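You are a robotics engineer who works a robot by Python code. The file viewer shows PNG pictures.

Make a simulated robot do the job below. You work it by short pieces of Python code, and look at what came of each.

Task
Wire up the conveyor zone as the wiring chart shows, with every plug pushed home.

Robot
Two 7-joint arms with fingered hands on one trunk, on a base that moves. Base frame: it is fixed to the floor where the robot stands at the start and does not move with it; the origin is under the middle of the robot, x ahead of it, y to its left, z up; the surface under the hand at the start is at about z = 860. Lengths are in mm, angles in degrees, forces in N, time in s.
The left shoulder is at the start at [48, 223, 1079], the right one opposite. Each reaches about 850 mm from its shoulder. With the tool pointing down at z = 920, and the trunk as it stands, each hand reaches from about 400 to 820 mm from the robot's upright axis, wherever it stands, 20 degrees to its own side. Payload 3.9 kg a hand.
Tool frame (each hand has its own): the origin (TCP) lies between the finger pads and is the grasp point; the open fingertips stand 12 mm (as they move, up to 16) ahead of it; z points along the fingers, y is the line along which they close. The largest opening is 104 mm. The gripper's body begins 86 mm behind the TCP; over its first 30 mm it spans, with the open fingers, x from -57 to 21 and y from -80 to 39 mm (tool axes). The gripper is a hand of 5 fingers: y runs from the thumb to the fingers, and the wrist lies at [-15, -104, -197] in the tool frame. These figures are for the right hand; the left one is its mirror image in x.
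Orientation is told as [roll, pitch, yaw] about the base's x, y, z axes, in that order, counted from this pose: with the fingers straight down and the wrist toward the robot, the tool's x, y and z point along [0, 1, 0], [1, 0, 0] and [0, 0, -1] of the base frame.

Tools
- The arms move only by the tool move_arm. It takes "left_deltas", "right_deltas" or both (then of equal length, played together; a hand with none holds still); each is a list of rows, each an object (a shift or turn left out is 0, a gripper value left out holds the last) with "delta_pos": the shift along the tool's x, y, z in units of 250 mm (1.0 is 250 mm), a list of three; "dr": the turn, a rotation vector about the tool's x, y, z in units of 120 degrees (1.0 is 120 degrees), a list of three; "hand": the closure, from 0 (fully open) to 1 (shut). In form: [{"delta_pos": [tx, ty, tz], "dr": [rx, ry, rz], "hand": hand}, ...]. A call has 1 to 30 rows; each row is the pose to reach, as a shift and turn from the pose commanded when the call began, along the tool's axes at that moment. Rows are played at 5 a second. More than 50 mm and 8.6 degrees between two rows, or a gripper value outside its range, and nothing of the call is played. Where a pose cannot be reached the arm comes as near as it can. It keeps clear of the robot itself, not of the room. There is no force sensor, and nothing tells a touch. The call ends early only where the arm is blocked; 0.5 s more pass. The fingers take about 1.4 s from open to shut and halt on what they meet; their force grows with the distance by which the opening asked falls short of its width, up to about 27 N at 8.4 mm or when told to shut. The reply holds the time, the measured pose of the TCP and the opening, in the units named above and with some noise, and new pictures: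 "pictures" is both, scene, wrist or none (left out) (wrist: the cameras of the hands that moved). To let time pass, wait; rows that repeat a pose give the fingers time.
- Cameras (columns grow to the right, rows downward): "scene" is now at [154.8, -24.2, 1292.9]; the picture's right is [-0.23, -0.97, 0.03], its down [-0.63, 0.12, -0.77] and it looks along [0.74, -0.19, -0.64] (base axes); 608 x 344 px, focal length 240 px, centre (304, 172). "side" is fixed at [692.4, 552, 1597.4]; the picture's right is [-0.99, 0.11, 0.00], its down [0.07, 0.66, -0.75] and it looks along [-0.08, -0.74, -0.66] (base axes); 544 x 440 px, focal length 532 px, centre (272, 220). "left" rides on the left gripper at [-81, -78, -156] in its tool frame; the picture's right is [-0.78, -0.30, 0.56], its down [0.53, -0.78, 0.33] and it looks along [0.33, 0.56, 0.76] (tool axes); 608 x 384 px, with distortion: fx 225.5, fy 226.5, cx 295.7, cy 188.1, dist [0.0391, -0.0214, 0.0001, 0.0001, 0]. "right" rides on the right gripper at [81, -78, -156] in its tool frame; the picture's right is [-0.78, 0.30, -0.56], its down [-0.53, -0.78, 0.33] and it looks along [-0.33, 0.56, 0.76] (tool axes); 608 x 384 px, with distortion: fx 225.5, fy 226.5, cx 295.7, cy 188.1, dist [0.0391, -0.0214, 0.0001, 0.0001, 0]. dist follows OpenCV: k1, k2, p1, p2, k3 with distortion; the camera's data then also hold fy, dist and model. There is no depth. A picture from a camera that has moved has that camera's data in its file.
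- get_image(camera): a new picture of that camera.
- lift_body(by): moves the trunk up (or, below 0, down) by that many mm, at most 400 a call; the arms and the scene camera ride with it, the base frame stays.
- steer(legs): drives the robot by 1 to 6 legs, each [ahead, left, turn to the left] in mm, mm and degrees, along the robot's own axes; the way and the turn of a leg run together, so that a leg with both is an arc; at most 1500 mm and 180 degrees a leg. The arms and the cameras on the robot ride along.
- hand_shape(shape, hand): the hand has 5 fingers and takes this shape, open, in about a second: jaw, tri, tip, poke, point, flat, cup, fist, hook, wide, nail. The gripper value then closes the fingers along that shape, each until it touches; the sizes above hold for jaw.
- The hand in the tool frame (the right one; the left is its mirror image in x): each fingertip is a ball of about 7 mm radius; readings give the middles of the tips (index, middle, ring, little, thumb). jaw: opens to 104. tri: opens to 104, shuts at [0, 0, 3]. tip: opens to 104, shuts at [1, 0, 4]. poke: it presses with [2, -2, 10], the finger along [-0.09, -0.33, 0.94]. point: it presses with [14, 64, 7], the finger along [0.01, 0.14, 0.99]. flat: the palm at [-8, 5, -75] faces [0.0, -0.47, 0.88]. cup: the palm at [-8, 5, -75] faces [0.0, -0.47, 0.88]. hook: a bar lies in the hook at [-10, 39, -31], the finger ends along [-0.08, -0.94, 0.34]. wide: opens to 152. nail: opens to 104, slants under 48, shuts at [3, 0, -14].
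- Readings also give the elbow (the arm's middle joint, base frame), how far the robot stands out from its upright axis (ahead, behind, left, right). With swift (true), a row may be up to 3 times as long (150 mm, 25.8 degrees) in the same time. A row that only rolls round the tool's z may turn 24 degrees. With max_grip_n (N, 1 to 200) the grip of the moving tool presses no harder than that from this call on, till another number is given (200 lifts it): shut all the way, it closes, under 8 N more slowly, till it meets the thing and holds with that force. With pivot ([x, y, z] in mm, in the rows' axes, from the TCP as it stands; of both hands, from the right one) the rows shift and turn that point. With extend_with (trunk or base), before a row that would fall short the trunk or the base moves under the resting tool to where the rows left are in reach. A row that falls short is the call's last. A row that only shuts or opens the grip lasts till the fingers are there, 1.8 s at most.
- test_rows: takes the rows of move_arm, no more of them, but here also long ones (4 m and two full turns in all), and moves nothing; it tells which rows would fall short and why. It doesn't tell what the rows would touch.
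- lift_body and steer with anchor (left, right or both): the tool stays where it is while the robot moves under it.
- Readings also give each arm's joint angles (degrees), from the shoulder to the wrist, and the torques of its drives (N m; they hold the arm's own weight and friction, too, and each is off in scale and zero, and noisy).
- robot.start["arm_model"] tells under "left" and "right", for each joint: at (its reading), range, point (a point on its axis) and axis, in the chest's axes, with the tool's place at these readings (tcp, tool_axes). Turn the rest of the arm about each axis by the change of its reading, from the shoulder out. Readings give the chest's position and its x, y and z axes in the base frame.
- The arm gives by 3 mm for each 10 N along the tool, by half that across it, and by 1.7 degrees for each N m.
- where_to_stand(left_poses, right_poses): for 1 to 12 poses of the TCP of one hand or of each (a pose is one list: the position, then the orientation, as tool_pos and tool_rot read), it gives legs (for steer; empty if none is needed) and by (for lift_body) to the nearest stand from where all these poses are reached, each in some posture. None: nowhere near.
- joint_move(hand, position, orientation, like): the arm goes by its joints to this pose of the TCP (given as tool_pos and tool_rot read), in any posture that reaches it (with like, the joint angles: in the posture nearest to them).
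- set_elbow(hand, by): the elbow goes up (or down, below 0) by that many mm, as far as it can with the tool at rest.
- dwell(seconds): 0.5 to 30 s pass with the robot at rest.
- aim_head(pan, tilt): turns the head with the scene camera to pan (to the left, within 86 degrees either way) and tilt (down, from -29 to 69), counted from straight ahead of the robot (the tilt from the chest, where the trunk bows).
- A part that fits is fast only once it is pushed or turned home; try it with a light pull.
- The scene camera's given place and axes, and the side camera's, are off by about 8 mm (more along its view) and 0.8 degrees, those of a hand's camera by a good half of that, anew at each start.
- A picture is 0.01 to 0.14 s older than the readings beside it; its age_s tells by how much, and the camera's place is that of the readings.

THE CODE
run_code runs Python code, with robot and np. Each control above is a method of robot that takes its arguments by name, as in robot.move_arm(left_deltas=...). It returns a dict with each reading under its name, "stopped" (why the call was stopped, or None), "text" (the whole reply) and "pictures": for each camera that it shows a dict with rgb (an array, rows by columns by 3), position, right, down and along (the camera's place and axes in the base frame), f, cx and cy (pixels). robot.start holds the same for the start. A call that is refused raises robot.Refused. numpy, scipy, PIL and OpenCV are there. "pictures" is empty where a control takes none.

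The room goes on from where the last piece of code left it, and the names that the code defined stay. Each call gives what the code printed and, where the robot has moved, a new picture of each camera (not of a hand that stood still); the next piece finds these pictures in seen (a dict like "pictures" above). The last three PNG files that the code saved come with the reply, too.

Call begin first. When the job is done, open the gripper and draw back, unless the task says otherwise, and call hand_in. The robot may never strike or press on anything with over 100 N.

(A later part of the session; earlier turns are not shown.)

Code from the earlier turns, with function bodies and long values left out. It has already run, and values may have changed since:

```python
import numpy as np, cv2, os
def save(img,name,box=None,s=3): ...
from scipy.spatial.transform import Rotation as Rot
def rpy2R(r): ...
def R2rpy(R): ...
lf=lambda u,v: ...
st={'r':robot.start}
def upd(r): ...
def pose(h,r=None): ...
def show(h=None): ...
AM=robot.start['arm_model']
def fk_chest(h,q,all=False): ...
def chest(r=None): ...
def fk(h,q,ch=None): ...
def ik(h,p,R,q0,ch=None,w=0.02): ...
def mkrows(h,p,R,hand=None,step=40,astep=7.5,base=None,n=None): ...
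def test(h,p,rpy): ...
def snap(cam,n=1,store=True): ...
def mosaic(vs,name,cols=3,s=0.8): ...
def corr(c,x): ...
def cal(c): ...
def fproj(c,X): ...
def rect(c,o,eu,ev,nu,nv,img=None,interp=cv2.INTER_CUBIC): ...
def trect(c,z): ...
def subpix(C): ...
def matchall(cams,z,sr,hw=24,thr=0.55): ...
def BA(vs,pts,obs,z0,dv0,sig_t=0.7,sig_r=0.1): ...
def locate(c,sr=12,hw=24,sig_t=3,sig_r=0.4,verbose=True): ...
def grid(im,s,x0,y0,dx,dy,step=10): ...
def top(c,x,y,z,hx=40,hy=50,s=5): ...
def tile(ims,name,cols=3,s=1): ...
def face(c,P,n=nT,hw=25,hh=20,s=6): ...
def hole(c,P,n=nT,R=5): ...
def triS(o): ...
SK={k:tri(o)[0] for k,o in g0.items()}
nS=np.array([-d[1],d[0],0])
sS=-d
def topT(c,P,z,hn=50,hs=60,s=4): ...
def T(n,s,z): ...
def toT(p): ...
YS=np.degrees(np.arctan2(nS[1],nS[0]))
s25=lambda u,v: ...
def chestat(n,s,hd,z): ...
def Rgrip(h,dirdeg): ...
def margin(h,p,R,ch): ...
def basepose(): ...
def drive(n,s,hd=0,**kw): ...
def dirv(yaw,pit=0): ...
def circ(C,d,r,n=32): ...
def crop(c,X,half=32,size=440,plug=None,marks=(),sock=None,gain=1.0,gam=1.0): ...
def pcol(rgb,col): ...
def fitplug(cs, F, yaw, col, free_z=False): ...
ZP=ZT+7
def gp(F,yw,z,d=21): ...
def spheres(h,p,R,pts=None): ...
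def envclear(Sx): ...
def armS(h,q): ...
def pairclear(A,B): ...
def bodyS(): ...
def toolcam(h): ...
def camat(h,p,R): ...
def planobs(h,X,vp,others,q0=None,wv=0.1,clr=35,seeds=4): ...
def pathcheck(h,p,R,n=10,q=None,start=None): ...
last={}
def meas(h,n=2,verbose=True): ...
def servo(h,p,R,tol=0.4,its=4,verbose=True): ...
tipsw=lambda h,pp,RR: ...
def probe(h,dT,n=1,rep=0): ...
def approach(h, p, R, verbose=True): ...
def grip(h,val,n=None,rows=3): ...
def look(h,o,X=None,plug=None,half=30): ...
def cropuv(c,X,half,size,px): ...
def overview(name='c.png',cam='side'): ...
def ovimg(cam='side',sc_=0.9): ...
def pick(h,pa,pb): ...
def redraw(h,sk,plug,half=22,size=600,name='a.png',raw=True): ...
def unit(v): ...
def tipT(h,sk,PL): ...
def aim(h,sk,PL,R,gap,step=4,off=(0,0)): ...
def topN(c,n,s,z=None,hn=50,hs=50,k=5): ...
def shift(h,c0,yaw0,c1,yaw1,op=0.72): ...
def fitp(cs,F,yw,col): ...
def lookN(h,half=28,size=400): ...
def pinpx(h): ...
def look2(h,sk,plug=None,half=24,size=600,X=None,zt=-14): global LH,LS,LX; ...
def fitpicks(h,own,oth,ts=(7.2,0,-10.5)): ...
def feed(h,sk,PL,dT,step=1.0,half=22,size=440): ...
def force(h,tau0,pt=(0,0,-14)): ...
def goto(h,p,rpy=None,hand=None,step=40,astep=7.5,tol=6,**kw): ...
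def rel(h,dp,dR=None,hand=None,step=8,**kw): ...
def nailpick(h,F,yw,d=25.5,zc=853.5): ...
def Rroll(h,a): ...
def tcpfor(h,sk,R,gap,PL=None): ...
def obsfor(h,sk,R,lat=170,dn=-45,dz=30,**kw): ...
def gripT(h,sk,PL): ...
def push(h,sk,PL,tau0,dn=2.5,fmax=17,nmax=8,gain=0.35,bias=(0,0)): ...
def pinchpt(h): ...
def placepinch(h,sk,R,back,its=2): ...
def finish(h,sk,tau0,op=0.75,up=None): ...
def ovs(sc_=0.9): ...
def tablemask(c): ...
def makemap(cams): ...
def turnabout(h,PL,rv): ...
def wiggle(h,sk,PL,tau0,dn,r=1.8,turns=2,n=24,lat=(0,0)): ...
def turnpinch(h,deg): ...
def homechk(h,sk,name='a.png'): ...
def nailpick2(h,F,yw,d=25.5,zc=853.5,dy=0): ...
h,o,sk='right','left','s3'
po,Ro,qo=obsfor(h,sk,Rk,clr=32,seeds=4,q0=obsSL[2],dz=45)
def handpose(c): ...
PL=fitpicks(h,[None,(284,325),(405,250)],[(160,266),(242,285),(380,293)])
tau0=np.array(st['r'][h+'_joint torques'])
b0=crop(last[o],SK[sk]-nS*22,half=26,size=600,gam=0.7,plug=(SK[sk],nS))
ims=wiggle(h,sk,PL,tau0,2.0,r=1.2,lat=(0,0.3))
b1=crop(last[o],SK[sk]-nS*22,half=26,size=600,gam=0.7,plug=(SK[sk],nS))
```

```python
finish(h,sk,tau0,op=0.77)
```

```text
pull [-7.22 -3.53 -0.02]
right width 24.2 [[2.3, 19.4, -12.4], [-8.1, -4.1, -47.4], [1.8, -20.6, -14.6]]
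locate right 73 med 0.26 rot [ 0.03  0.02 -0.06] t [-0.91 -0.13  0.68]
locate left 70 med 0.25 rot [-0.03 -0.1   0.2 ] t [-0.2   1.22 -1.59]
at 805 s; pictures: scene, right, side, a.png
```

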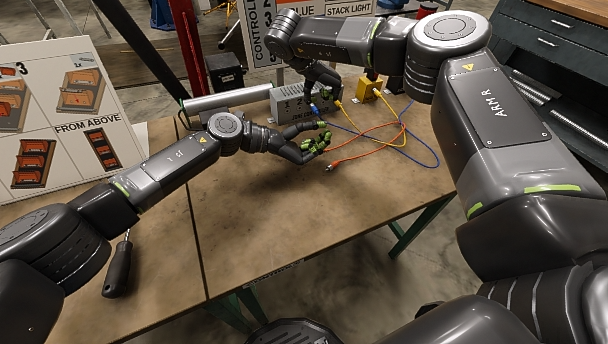

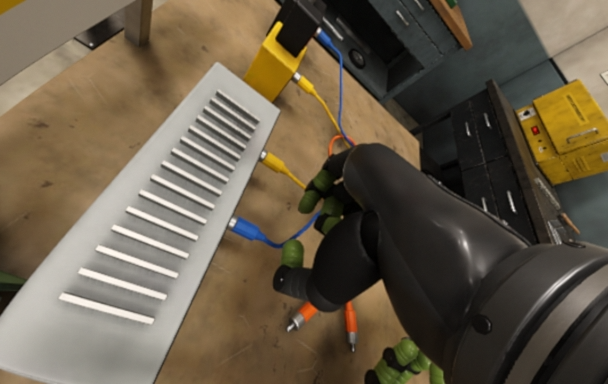

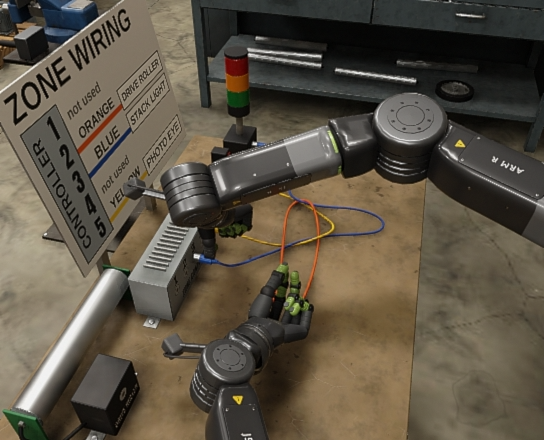

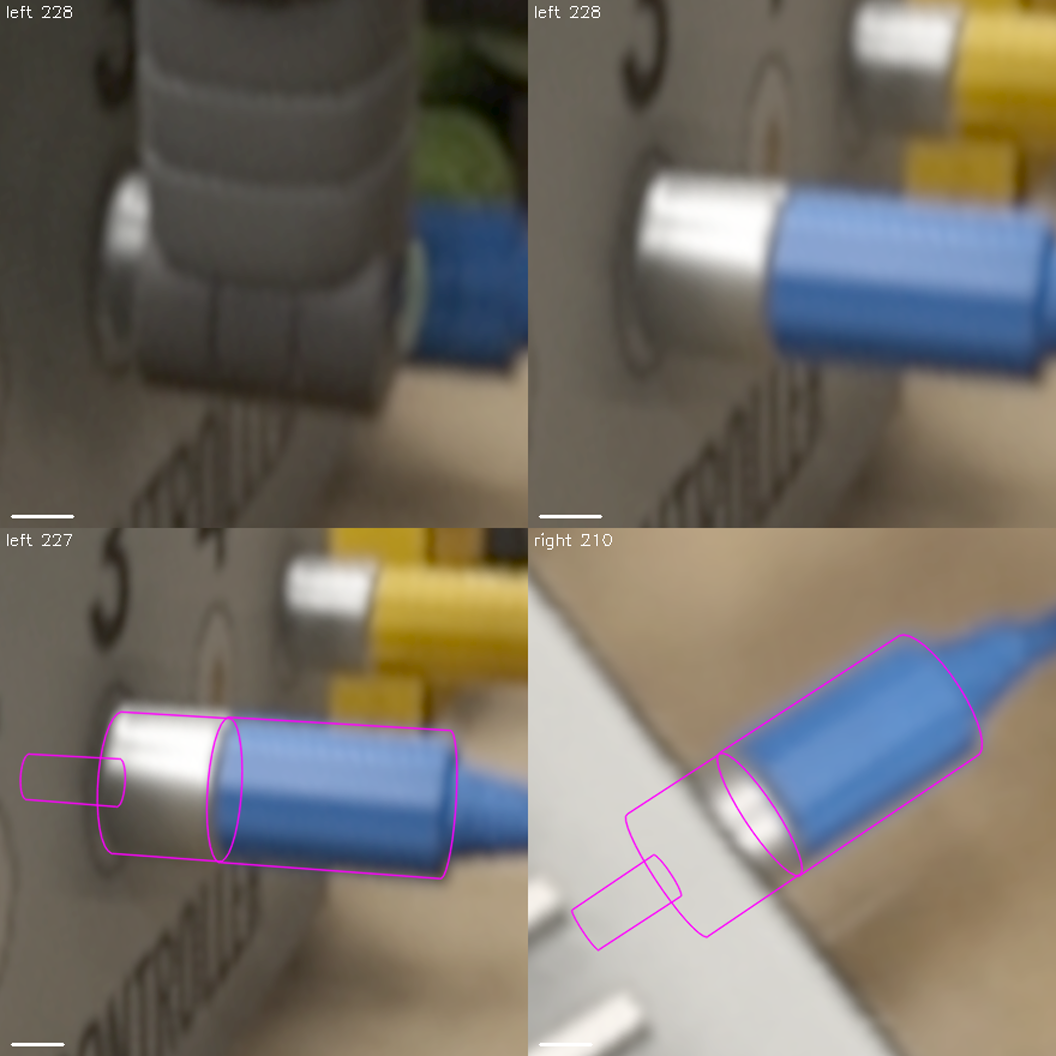

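```python
print(toT(pose('left')[0]), toT(pose('right')[0]))
goto('left',po+[0,0,30]+60*sS,Ro,step=20)
pk=T(470,742,1119); Rp=rpy2R([0,0,YS+10]); pathcheck('left',pk,Rp)
q0=st['r']['right_joint angles']; print(q0, AM['right']['range'])
for a in (0,-10,-20,-30):
    Rk=Rroll('right',a)
    for ds in (0,105):
        q,e=ik('right',tcpfor('right','s2',Rk,0)-ds*sS,Rk,q0); print(a,ds,R2rpy(Rk),q.round(0),round(e,1))
print(toT(Rroll('right',-20)[:,2]),toT(Rroll('right',-20)[:,1]))
```

```text
[573.31 204.13 977.1 ] [705.53 141.82 947.8 ]
path ikerr 0.0 env [ 68.  61.  50.  66. 103. 141. 159. 174. 188. 201.] arm [110. 137. 169. 201. 230. 263. 298. 316. 316. 316.] q [ 125.   69.  -88.  135.  -95.   95. -106.]
[100.5, 28.8, -109.5, 61.1, -107.1, 100.8, -57.3] [[-66.0, 170.0], [-23.0, 147.0], [-147.0, 147.0], [2.0, 144.0], [-164.0, 164.0], [-115.0, 115.0], [-172.0, 172.0]]
0 0 [   0.      0.   -110.41] [  95.   22. -110.   56. -108.   96.  -56.] 0.0
0 105 [   0.      0.   -110.41] [  95.   32. -112.   54. -110.   89.  -65.] 0.0
-10 0 [   0.    -10.   -110.41] [  94.   17. -114.   53. -113.  100.  -54.] 0.0
-10 105 [   0.    -10.   -110.41] [  95.   28. -116.   54. -116.   93.  -61.] 0.0
-20 0 [   0.    -20.   -110.41] [  93.   12. -119.   50. -117.  103.  -53.] 0.0
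-20 105 [   0.    -20.   -110.41] [  94.   24. -120.   53. -120.   96.  -58.] 0.0
-30 0 [   0.    -30.   -110.41] [  90.    7. -123.   44. -121.  106.  -53.] 0.0
-30 105 [   0.    -30.   -110.41] [  92.   19. -125.   49. -124.   99.  -56.] 0.0
[ 0.   -0.34 -0.94] [-0.   -0.94  0.34]
at 806 s; pictures: scene, left, side
```

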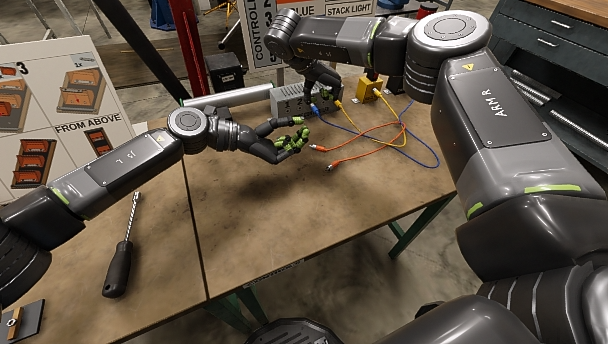

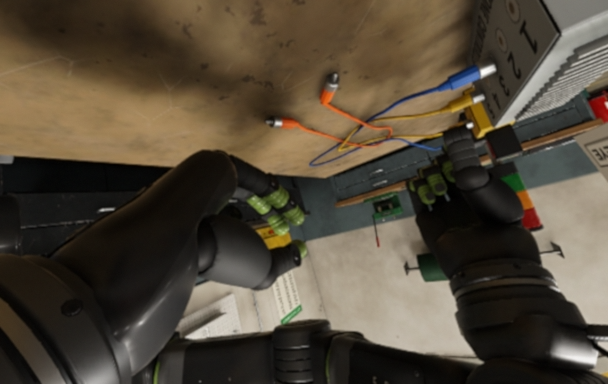

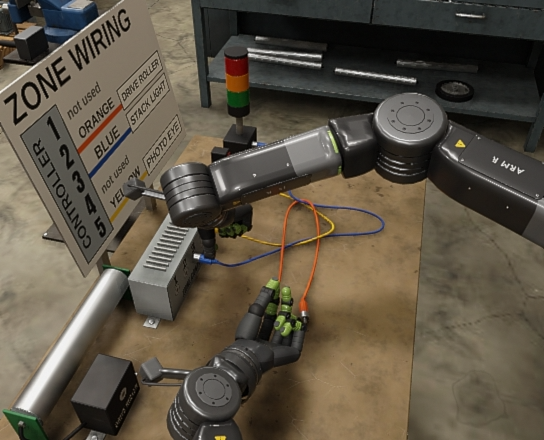

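```python
goto('left',pk,Rp,step=35,astep=7)
R_=Rgrip('right',YS+42); goto('right',T(640,160,950),step=15); goto('right',T(600,165,925),R_,step=15,astep=5); grip('right',0.75,200,2)
pp,RR=meas('right',3); cs=cal(snap('side',3))
tile([topN(last['right'],600,170,hn=70,hs=70,k=4),topN(cs,600,170,hn=70,hs=70,k=4)],'a.png',2)
save(ovs(),'b.png',None,1.3)
```

```text
right width 25.5 [[2.2, 19.9, -13.3], [-8.1, -4.1, -47.4], [2.2, -21.4, -14.8]]
locate right 84 med 0.18 rot [-0.    0.    0.09] t [-0.92  0.56  1.5 ]
at 817 s; pictures: scene, right, left, side, a.png, b.png
```

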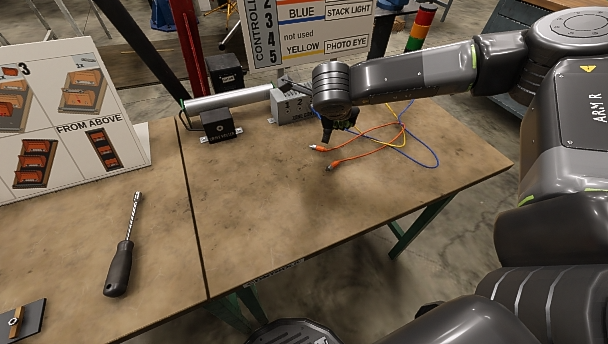

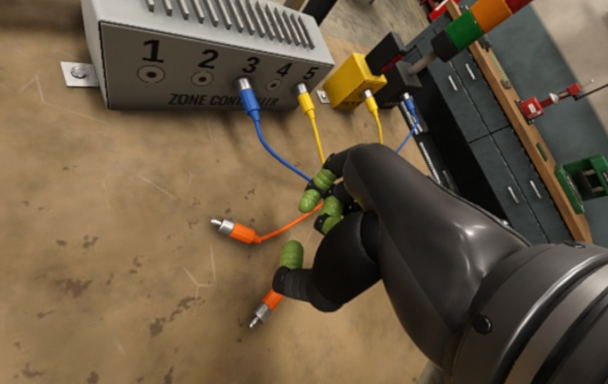

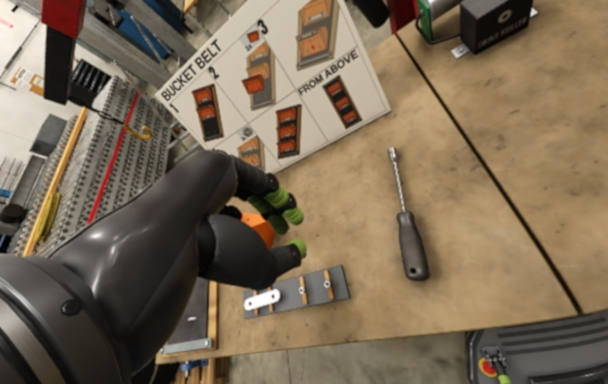

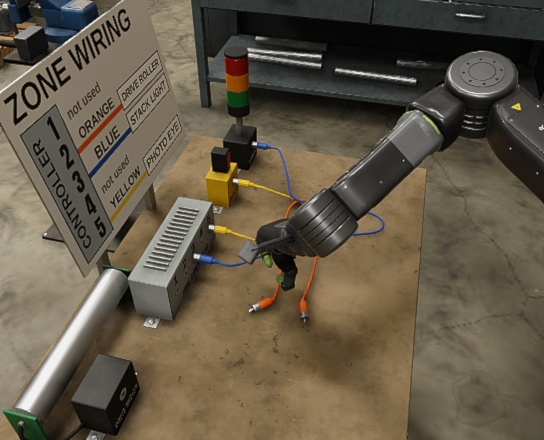

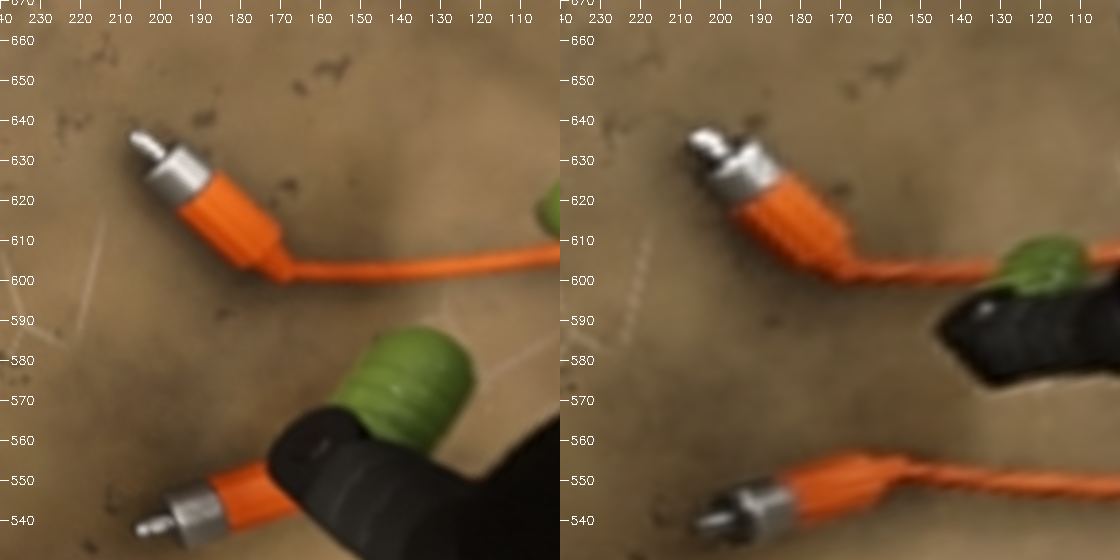

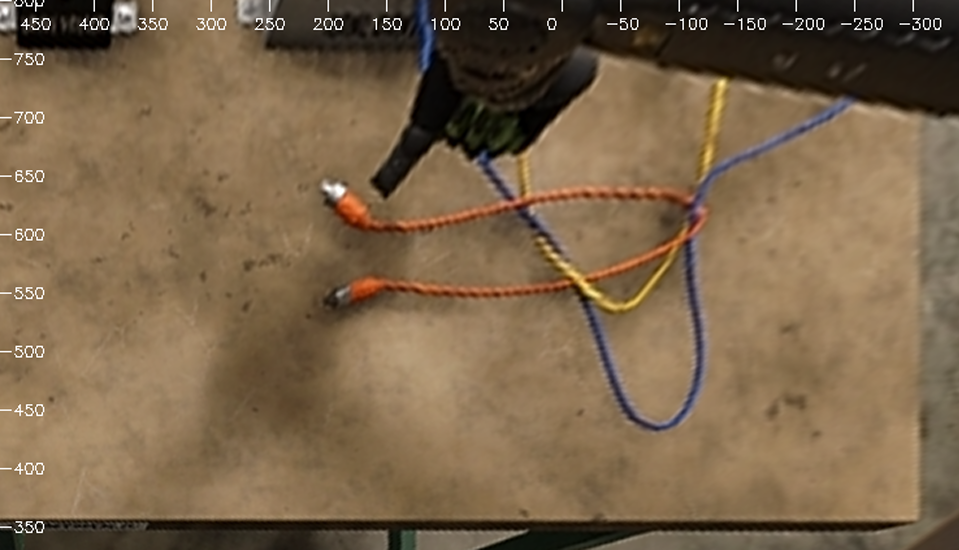

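```python
F,yw=fitp([last['right']],T(631,199,ZP),YS+47,'o'); print(toT(F),yw-YS)
im0=crop(last['right'],F-10*dirv(yw),half=28,size=423,plug=(F,dirv(yw)))
if np.linalg.norm(F-T(631,199,ZP))<4 and abs(yw-YS-47)<7:
    im=nailpick2('right',F,yw,d=26.5,dy=1.5); tile([im0,im],'a.png',2)
else: tile([im0],'a.png',1)
```

```text
[627.55 202.5  867.8 ] 55.86097054190825
at 817 s; pictures: a.png
```

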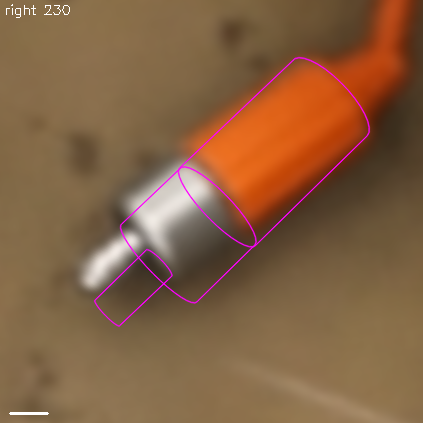

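```python
F=T(630.3,199.8,ZP); yw=YS+47
tile([crop(c,F-10*dirv(yw),half=28,size=423,plug=(F,dirv(yw))) for c in (last['right'],cs)],'a.png',2)
```

```text
at 817 s; pictures: a.png
```

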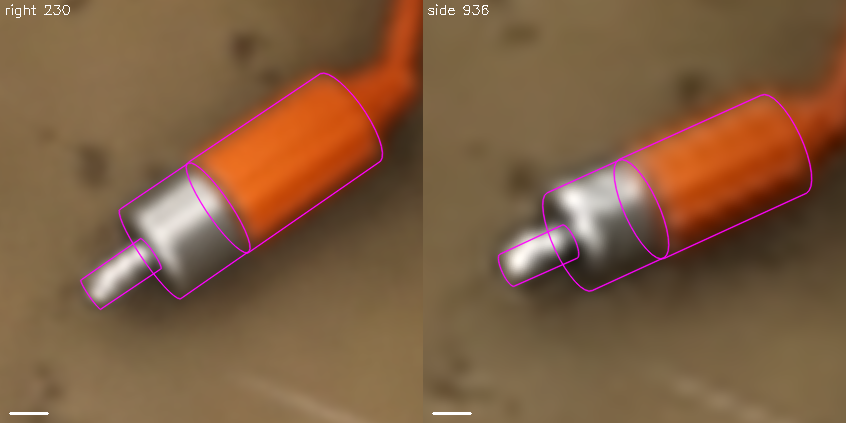

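```python
im=nailpick2('right',F,yw,d=26.5,dy=1.5); tile([im],'a.png',1,1.3)
```

```text
at errT [0.01 0.17 0.47] rot [-0.14  0.17 -0.19]
  at errT [0.21 0.29 0.44] rot [-0.13  0.23 -0.21]
right width 8.6 [[2.6, 10.4, -12.7], [-8.1, -2.0, -56.2], [2.3, -14.3, -14.6]]
right width 7.3 [[2.6, 10.4, -12.7], [-7.8, -3.3, -58.3], [2.0, -14.0, -15.7]]
at 826 s; pictures: scene, right, side, a.png
```

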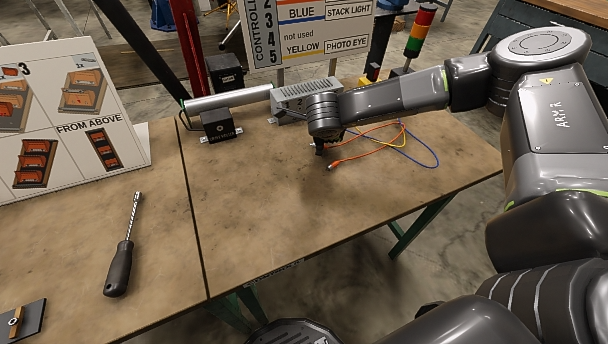

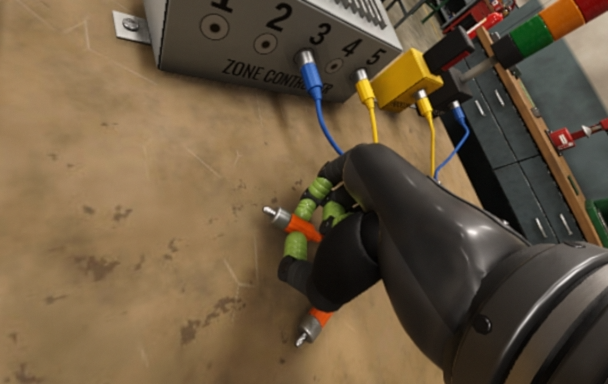

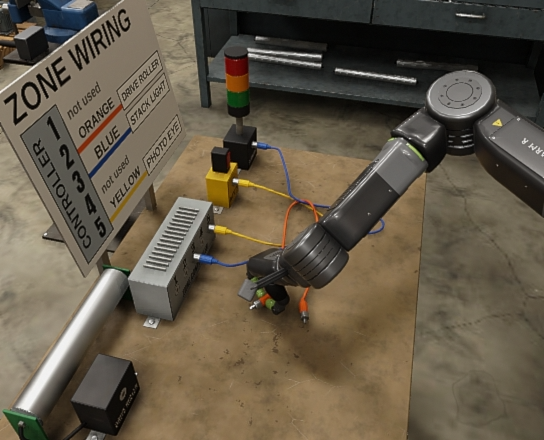

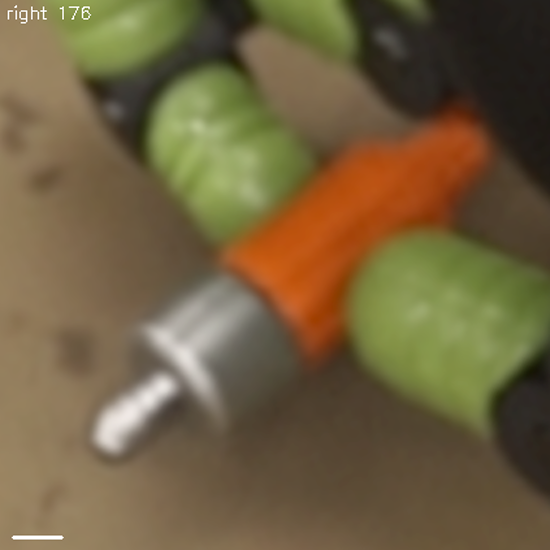

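```python
h,o,sk='right','left','s2'
Rk=Rroll(h,-24)
for g in (40,22,-12):
    for yaw in (0,-7):
        Rt=Rot.from_euler('z',yaw,degrees=True).as_matrix()@Rk
        print(g,yaw,test(h,tcpfor(h,sk,Rt,g),Rt))
```

```text
40 0 every row is in reach
right fingertips at the last pose, as now bent (base frame): [[700.0, -74.0, 913.0], [700.0, -42.0, 949.0], [686.0, -32.0, 955.0], [675.0, -25.0, 959.0], [707.0, -52.0, 905.0]]
40 -7 every row is in reach
right fingertips at the last pose, as now bent (base frame): [[701.0, -70.0, 913.0], [705.0, -38.0, 949.0], [691.0, -27.0, 955.0], [682.0, -19.0, 959.0], [710.0, -49.0, 905.0]]
22 0 every row is in reach
right fingertips at the last pose, as now bent (base frame): [[717.0, -80.0, 913.0], [717.0, -48.0, 949.0], [702.0, -39.0, 955.0], [692.0, -32.0, 959.0], [724.0, -58.0, 905.0]]
22 -7 every row is in reach
right fingertips at the last pose, as now bent (base frame): [[718.0, -76.0, 913.0], [722.0, -44.0, 949.0], [708.0, -33.0, 955.0], [699.0, -25.0, 959.0], [727.0, -55.0, 906.0]]
-12 0 every row is in reach
right fingertips at the last pose, as now bent (base frame): [[749.0, -92.0, 914.0], [749.0, -60.0, 949.0], [734.0, -50.0, 955.0], [724.0, -43.0, 959.0], [756.0, -70.0, 906.0]]
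-12 -7 every row is in reach
right fingertips at the last pose, as now bent (base frame): [[750.0, -88.0, 914.0], [754.0, -56.0, 949.0], [740.0, -45.0, 955.0], [731.0, -37.0, 960.0], [759.0, -67.0, 906.0]]
at 826 s; pictures: scene, side
```

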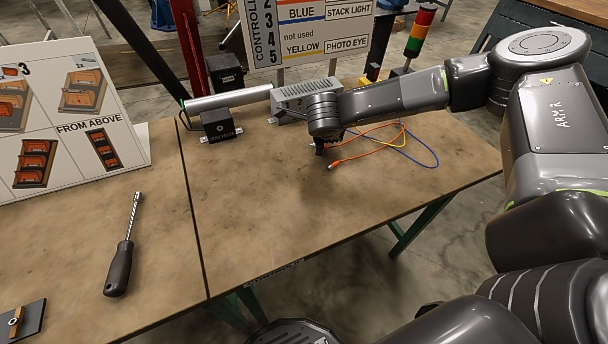

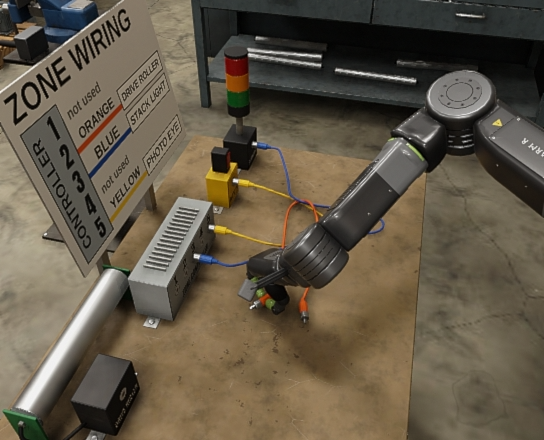

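```python
rel(h,[0,0,30],step=7)
goto(h,tcpfor(h,sk,Rk,55)+[0,0,6],Rk,step=8,astep=4)
goto(h,tcpfor(h,sk,Rk,25),Rk,step=6,astep=4); print(np.array(st['r']['right_fingertips'])[[0,4]].tolist(), st['r']['right_joint angles'])
po,Ro,qo=obsfor(h,sk,Rk,clr=32,seeds=5,q0=qo,dz=45)
pathcheck(o,po+[0,0,30]+60*sS,Ro)
```

```text
[[2.8, 9.9, -13.2], [3.0, -13.8, -14.8]] [94.1, 14.6, -120.6, 58.8, -116.8, 107.9, -47.1]
insert q [  94.   16. -121.   61. -117.  108.  -46.] 0.0 env [ 4. 25.  8. 41. 35. 45. 55. 74. 78. 60. 62. 83.]
insert q [  91.    8. -121.   42. -118.  103.  -56.] 0.0 env [ 4.  3.  7. 16. -1. 10. 25. 51. 58. 30. 59. 63.]
insert q [ 100.   15. -120.   59. -116.  110.  -52.] 0.0 env [ 37.  41.  35.  66.  47.  70.  85. 106. 121.  53.  99. 126.]
obs q [ 68.  19. -82.  88. -57.  36. -54.] tcpT [538. 303. 977.] rpy [ 157.   72. -139.] camT [645. 462. 994.] dist 306.0 px [506.  70.] env 30.0 arm 40.0 cost 92.6
path ikerr 0.0 env [192. 182. 173. 160. 129.  91.  61.  49.  47.  58.] arm [316. 293. 257. 222. 188. 156. 127.  97.  70.  49.] q [ 75.  29. -86.  96. -47.  36. -58.]
at 833 s; pictures: scene, right, side
```

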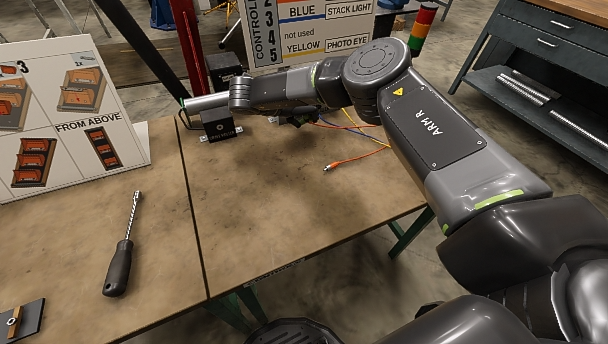

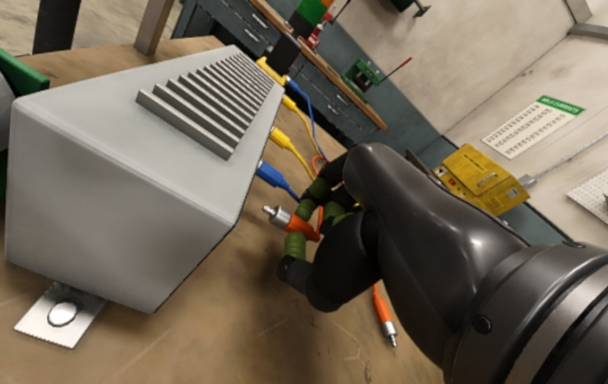

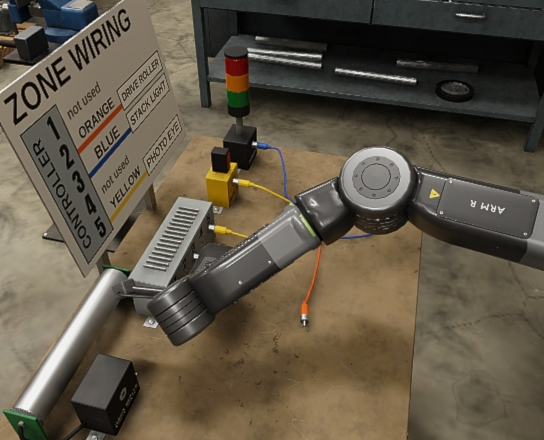

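```python
goto(o,po+[0,0,30]+60*sS,Ro,step=30,astep=7); print(st['r']['left_joint angles'], envclear(armS(o,st['r']['left_joint angles'])).min())
pathcheck(o,po,Ro)
goto(o,po,Ro,step=15)
tile(look2(h,sk),'a.png',2)
```

```text
[75.1, 29.9, -85.8, 97.0, -46.8, 35.5, -58.1] 58.71001749473983
path ikerr 0.0 env [57. 54. 51. 48. 45. 42. 39. 36. 33. 30.] arm [50. 48. 47. 45. 44. 44. 44. 43. 43. 43.] q [ 73.  20. -88.  89. -49.  32. -59.]
locate right 13 med 0.28 rot [-0.08  0.08 -0.09] t [-0.37  1.74 -0.14]
locate left 96 med 0.21 rot [-0.05  0.01  0.08] t [ 1.05  2.18 -1.33]
tcp-socket T [-61.29  -6.94 -12.19] rpy [  -0.26  -24.1  -110.64] cmd-true [ 0.79  1.24 -0.6 ]
at 844 s; pictures: scene, left, side, a.png
```

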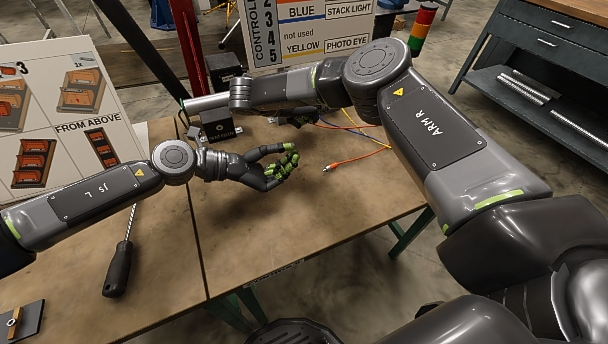

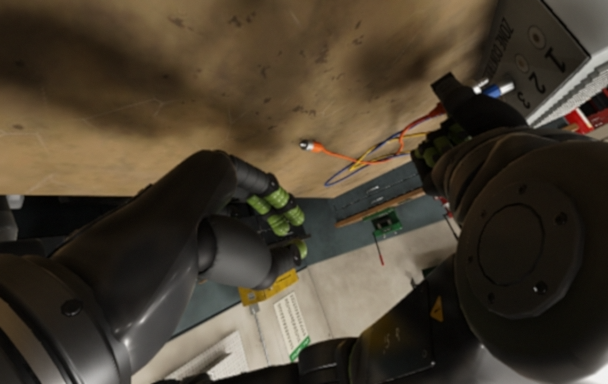

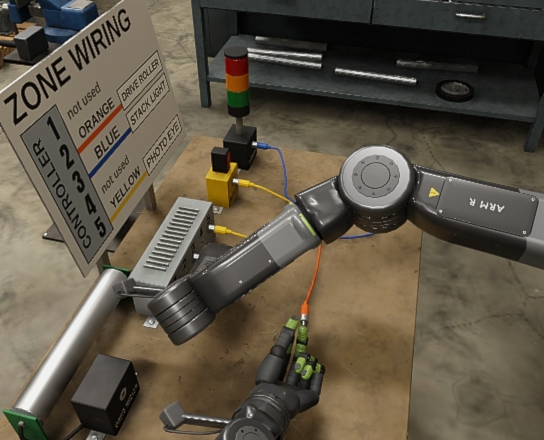

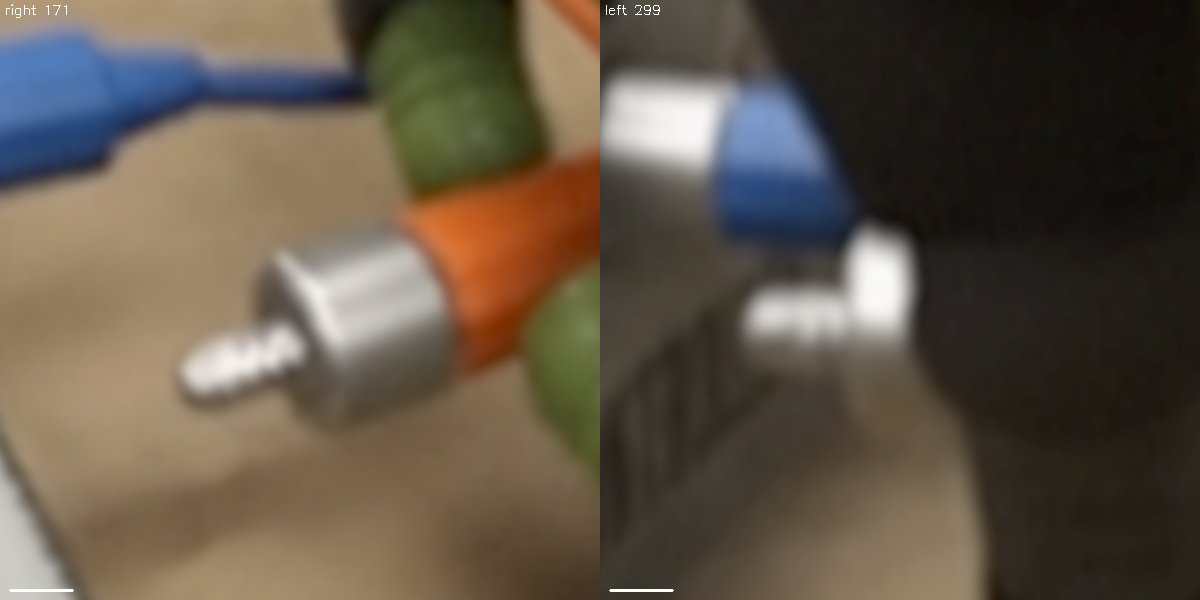

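```python
PL=fitpicks(h,[(208,378),(305,341),(426,300)],[(172,321),(266,323),None]); print(tipT(h,sk,PL))
pp,RR=handpose(last[h]); ims=[crop(last[k],LX,half=LH,size=LS,plug=(pp+RR@PL[0],RR@PL[1]),gam=0.7) for k in (h,o)]
ims+=[crop(last[k],SK['s3']-nS*15,half=30,size=LS,plug=(SK['s3'],nS),gam=0.7,sock=SK['s2']) for k in (h,o)]
tile(ims,'a.png',2)
```

```text
F [ 25.96  -4.54 -15.47] d [ 0.99 -0.02  0.14] res 0.9 dirT [ 0.99 -0.05 -0.14]
[-25.82   2.93  -1.31]
at 844 s; pictures: a.png
```

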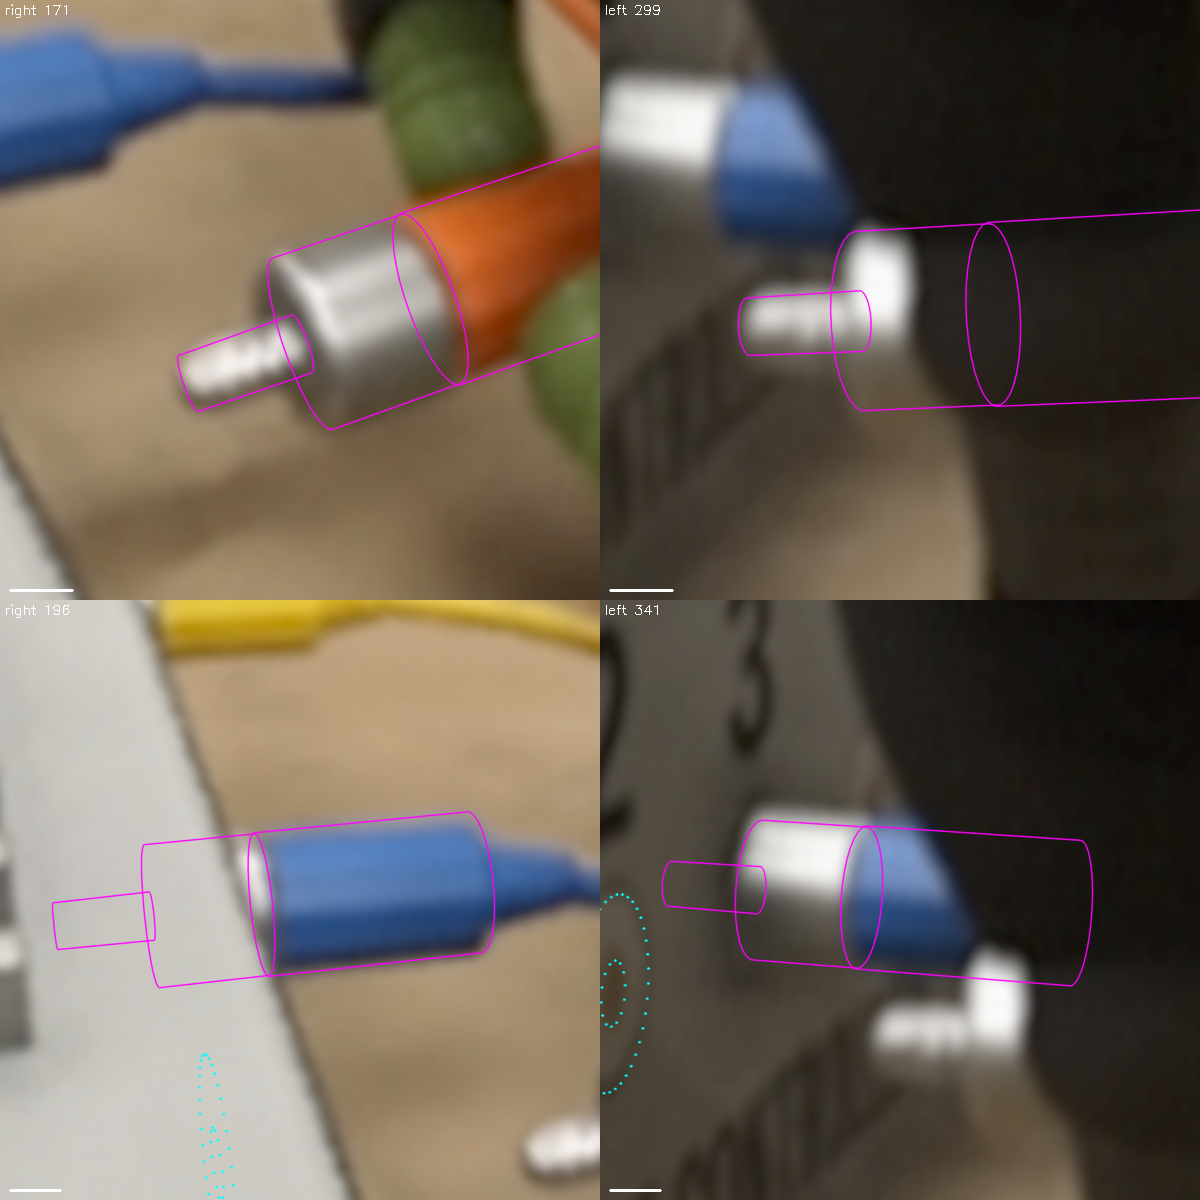

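```python
turnabout(h,PL,-5*sS)
rel(h,T(12,-2.9,1.8),step=3)
tile(look2(h,sk,plug=PL),'b.png',2); print(tipT(h,sk,PL),np.array(st['r']['right_fingertips'])[[0,4]].tolist(),st['r']['right_joint angles'])
tile([crop(last[k],LX,half=LH,size=LS,gam=0.7) for k in (h,o)],'a.png',2)
```

```text
locate right 13 med 0.15 rot [-0.02  0.04 -0.2 ] t [-0.51 -0.3   0.39]
locate left 102 med 0.23 rot [-0.05  0.01  0.09] t [ 1.13  2.27 -1.26]
tcp-socket T [-48.33  -8.17 -13.22] rpy [   5.18  -23.61 -112.95] cmd-true [ 0.93 -0.42 -0.81]
[-13.92   1.55   0.76] [[2.9, 9.8, -12.6], [1.8, -13.5, -15.2]] [93.7, 14.9, -120.6, 58.8, -118.6, 105.7, -43.0]
at 847 s; pictures: scene, right, side, b.png, a.png
```

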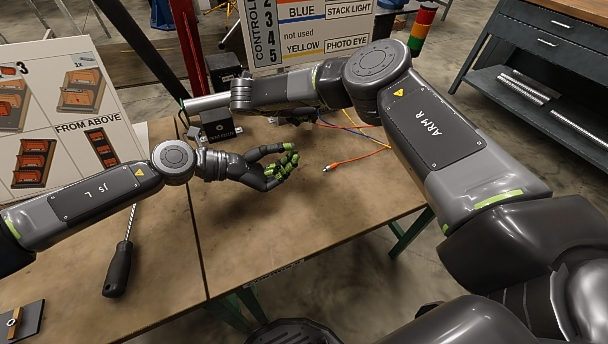

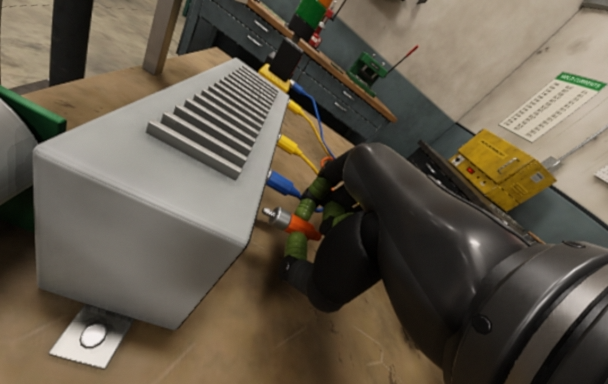

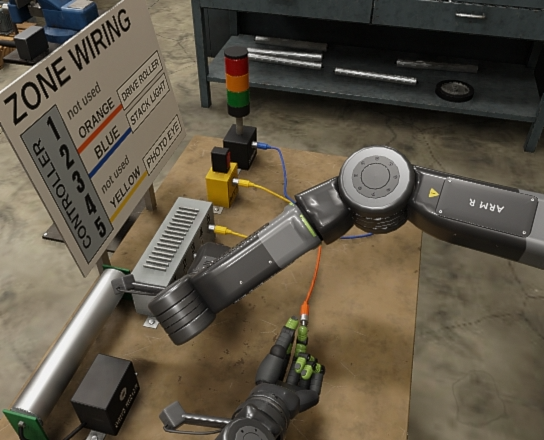

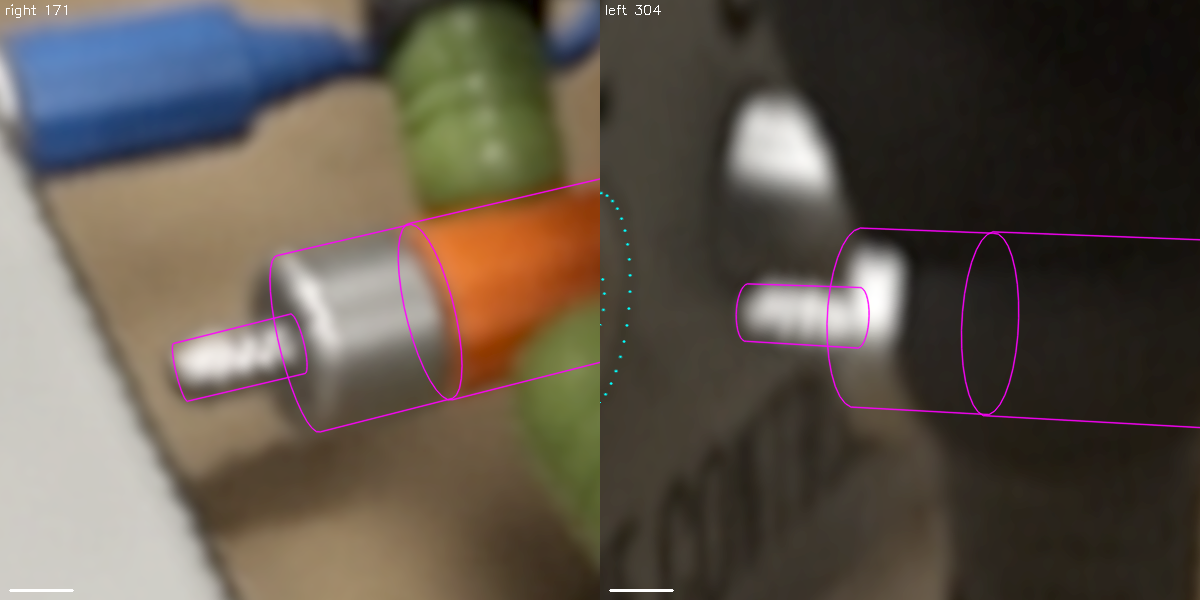

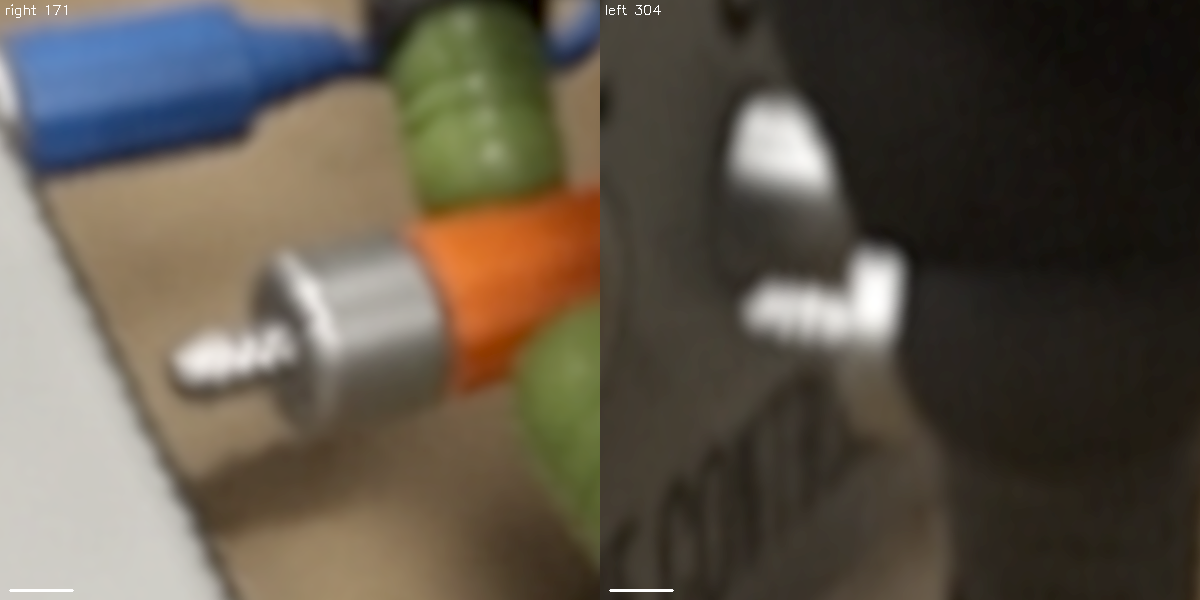

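```python
PL=fitpicks(h,[(200,367),(296,344),(428,311)],[(170,319),(266,328),None]); t=tipT(h,sk,PL); print(t)
ims=feed(h,sk,PL,(-3.5-t[0],-t[1],0.4-t[2]),step=2)
tau0=np.array(st['r'][h+'_joint torques'])
pp,RR=handpose(last[h])
ims+=[crop(last[o],SK[sk]-nS*5,half=16,size=440,gam=0.5,sock=SK[sk],plug=(pp+RR@PL[0],RR@PL[1])),crop(last[o],SK[sk]-nS*5,half=16,size=440,gam=0.5)]
ims+=[crop(last[h],(SK['s3']+SK['s2'])/2-nS*20,half=36,size=440,gam=0.7,plug=(SK['s3'],nS)),crop(last[h],(SK['s3']+SK['s2'])/2-nS*20,half=50,size=440,gam=0.7)]
tile(ims,'a.png',2)
```

```text
F [ 25.9   -4.31 -14.81] d [ 0.99 -0.01  0.17] res 0.86 dirT [ 0.99 -0.07 -0.08]
[-13.97   0.88  -0.01]
(np.float64(10.466223763847605), np.float64(-0.8758625588215093), np.float64(0.4097828511156877)) tip-socket [-3.7  -0.47  0.19] cmd-true [ 1.14  0.07 -0.63] w 7.7 rpy [   5.13  -23.66 -112.93]
at 849 s; pictures: scene, right, side, a.png
```

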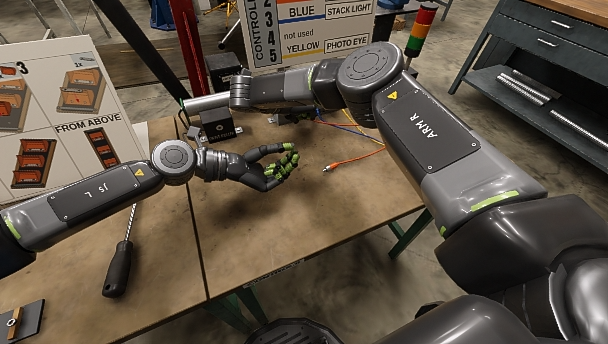

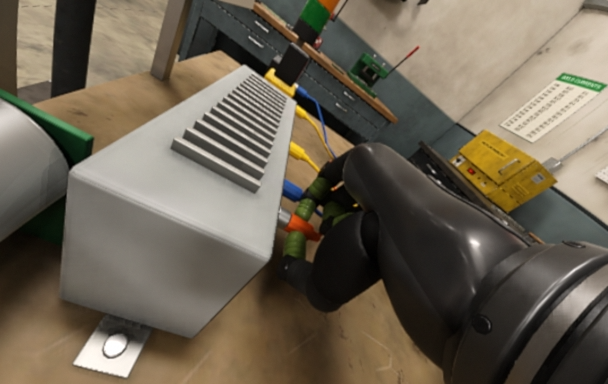

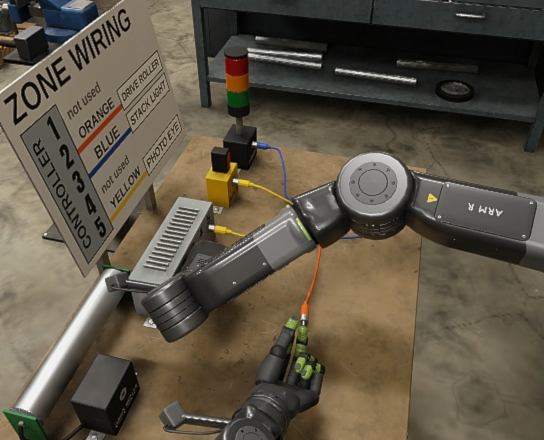

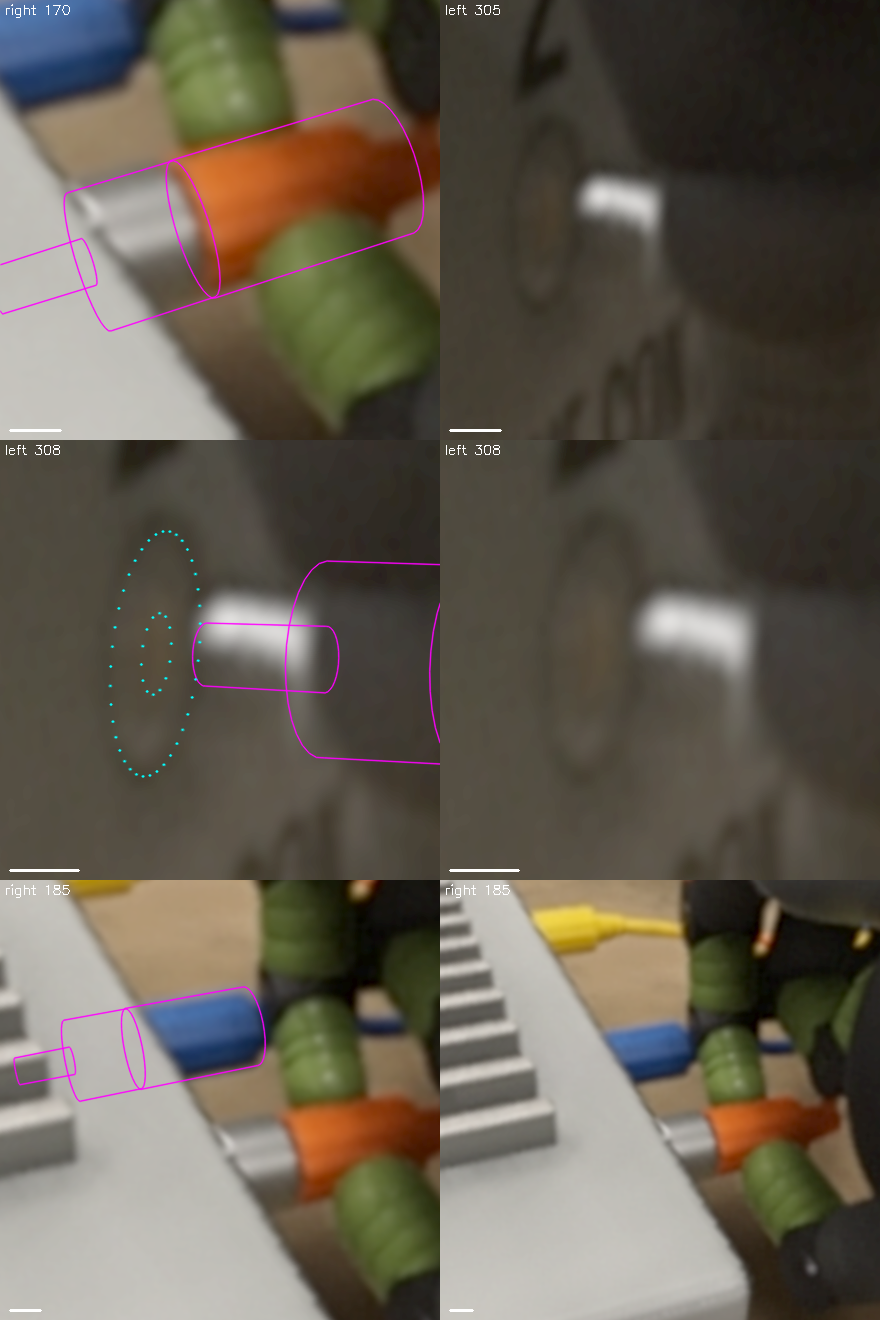

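```python
def obsz(sk,half=16,size=400,gam=0.5): return crop(last[o],SK[sk]-nS*5,half=half,size=size,gam=gam)
ims=[]
for d in ((2.5,0.2,-1.0),(2.5,0,0),(2.0,0,0)):
    a=feed(h,sk,PL,d,size=400); f_=force(h,tau0); print('   F',f_,np.array(st['r'][h+'_fingertips'])[[0,4]].tolist()); ims+=[a[0],obsz(sk)]
    if f_[0]>4: break
tile(ims,'a.png',2)
```

```text
(2.5, 0.2, -1.0) tip-socket [-0.64 -0.26 -0.64] cmd-true [ 0.56  0.12 -0.78] w 7.4 rpy [   5.18  -23.7  -112.85]
   F [ 0.38  0.09 -0.08] [[2.9, 9.8, -12.6], [3.1, -13.0, -15.2]]
(2.5, 0, 0) tip-socket [ 1.37  0.34 -0.29] cmd-true [ 1.02 -0.48 -1.1 ] w 7.4 rpy [   5.23  -23.67 -112.86]
   F [ 3.96  0.38 -0.63] [[2.9, 9.8, -12.6], [3.1, -13.0, -15.2]]
(2.0, 0, 0) tip-socket [ 2.25  0.49 -0.17] cmd-true [ 2.11 -0.61 -1.13] w 7.4 rpy [   5.39  -23.63 -112.88]
   F [ 5.78  0.59 -0.83] [[2.9, 9.8, -12.6], [1.8, -13.2, -14.7]]
at 853 s; pictures: scene, right, side, a.png
```

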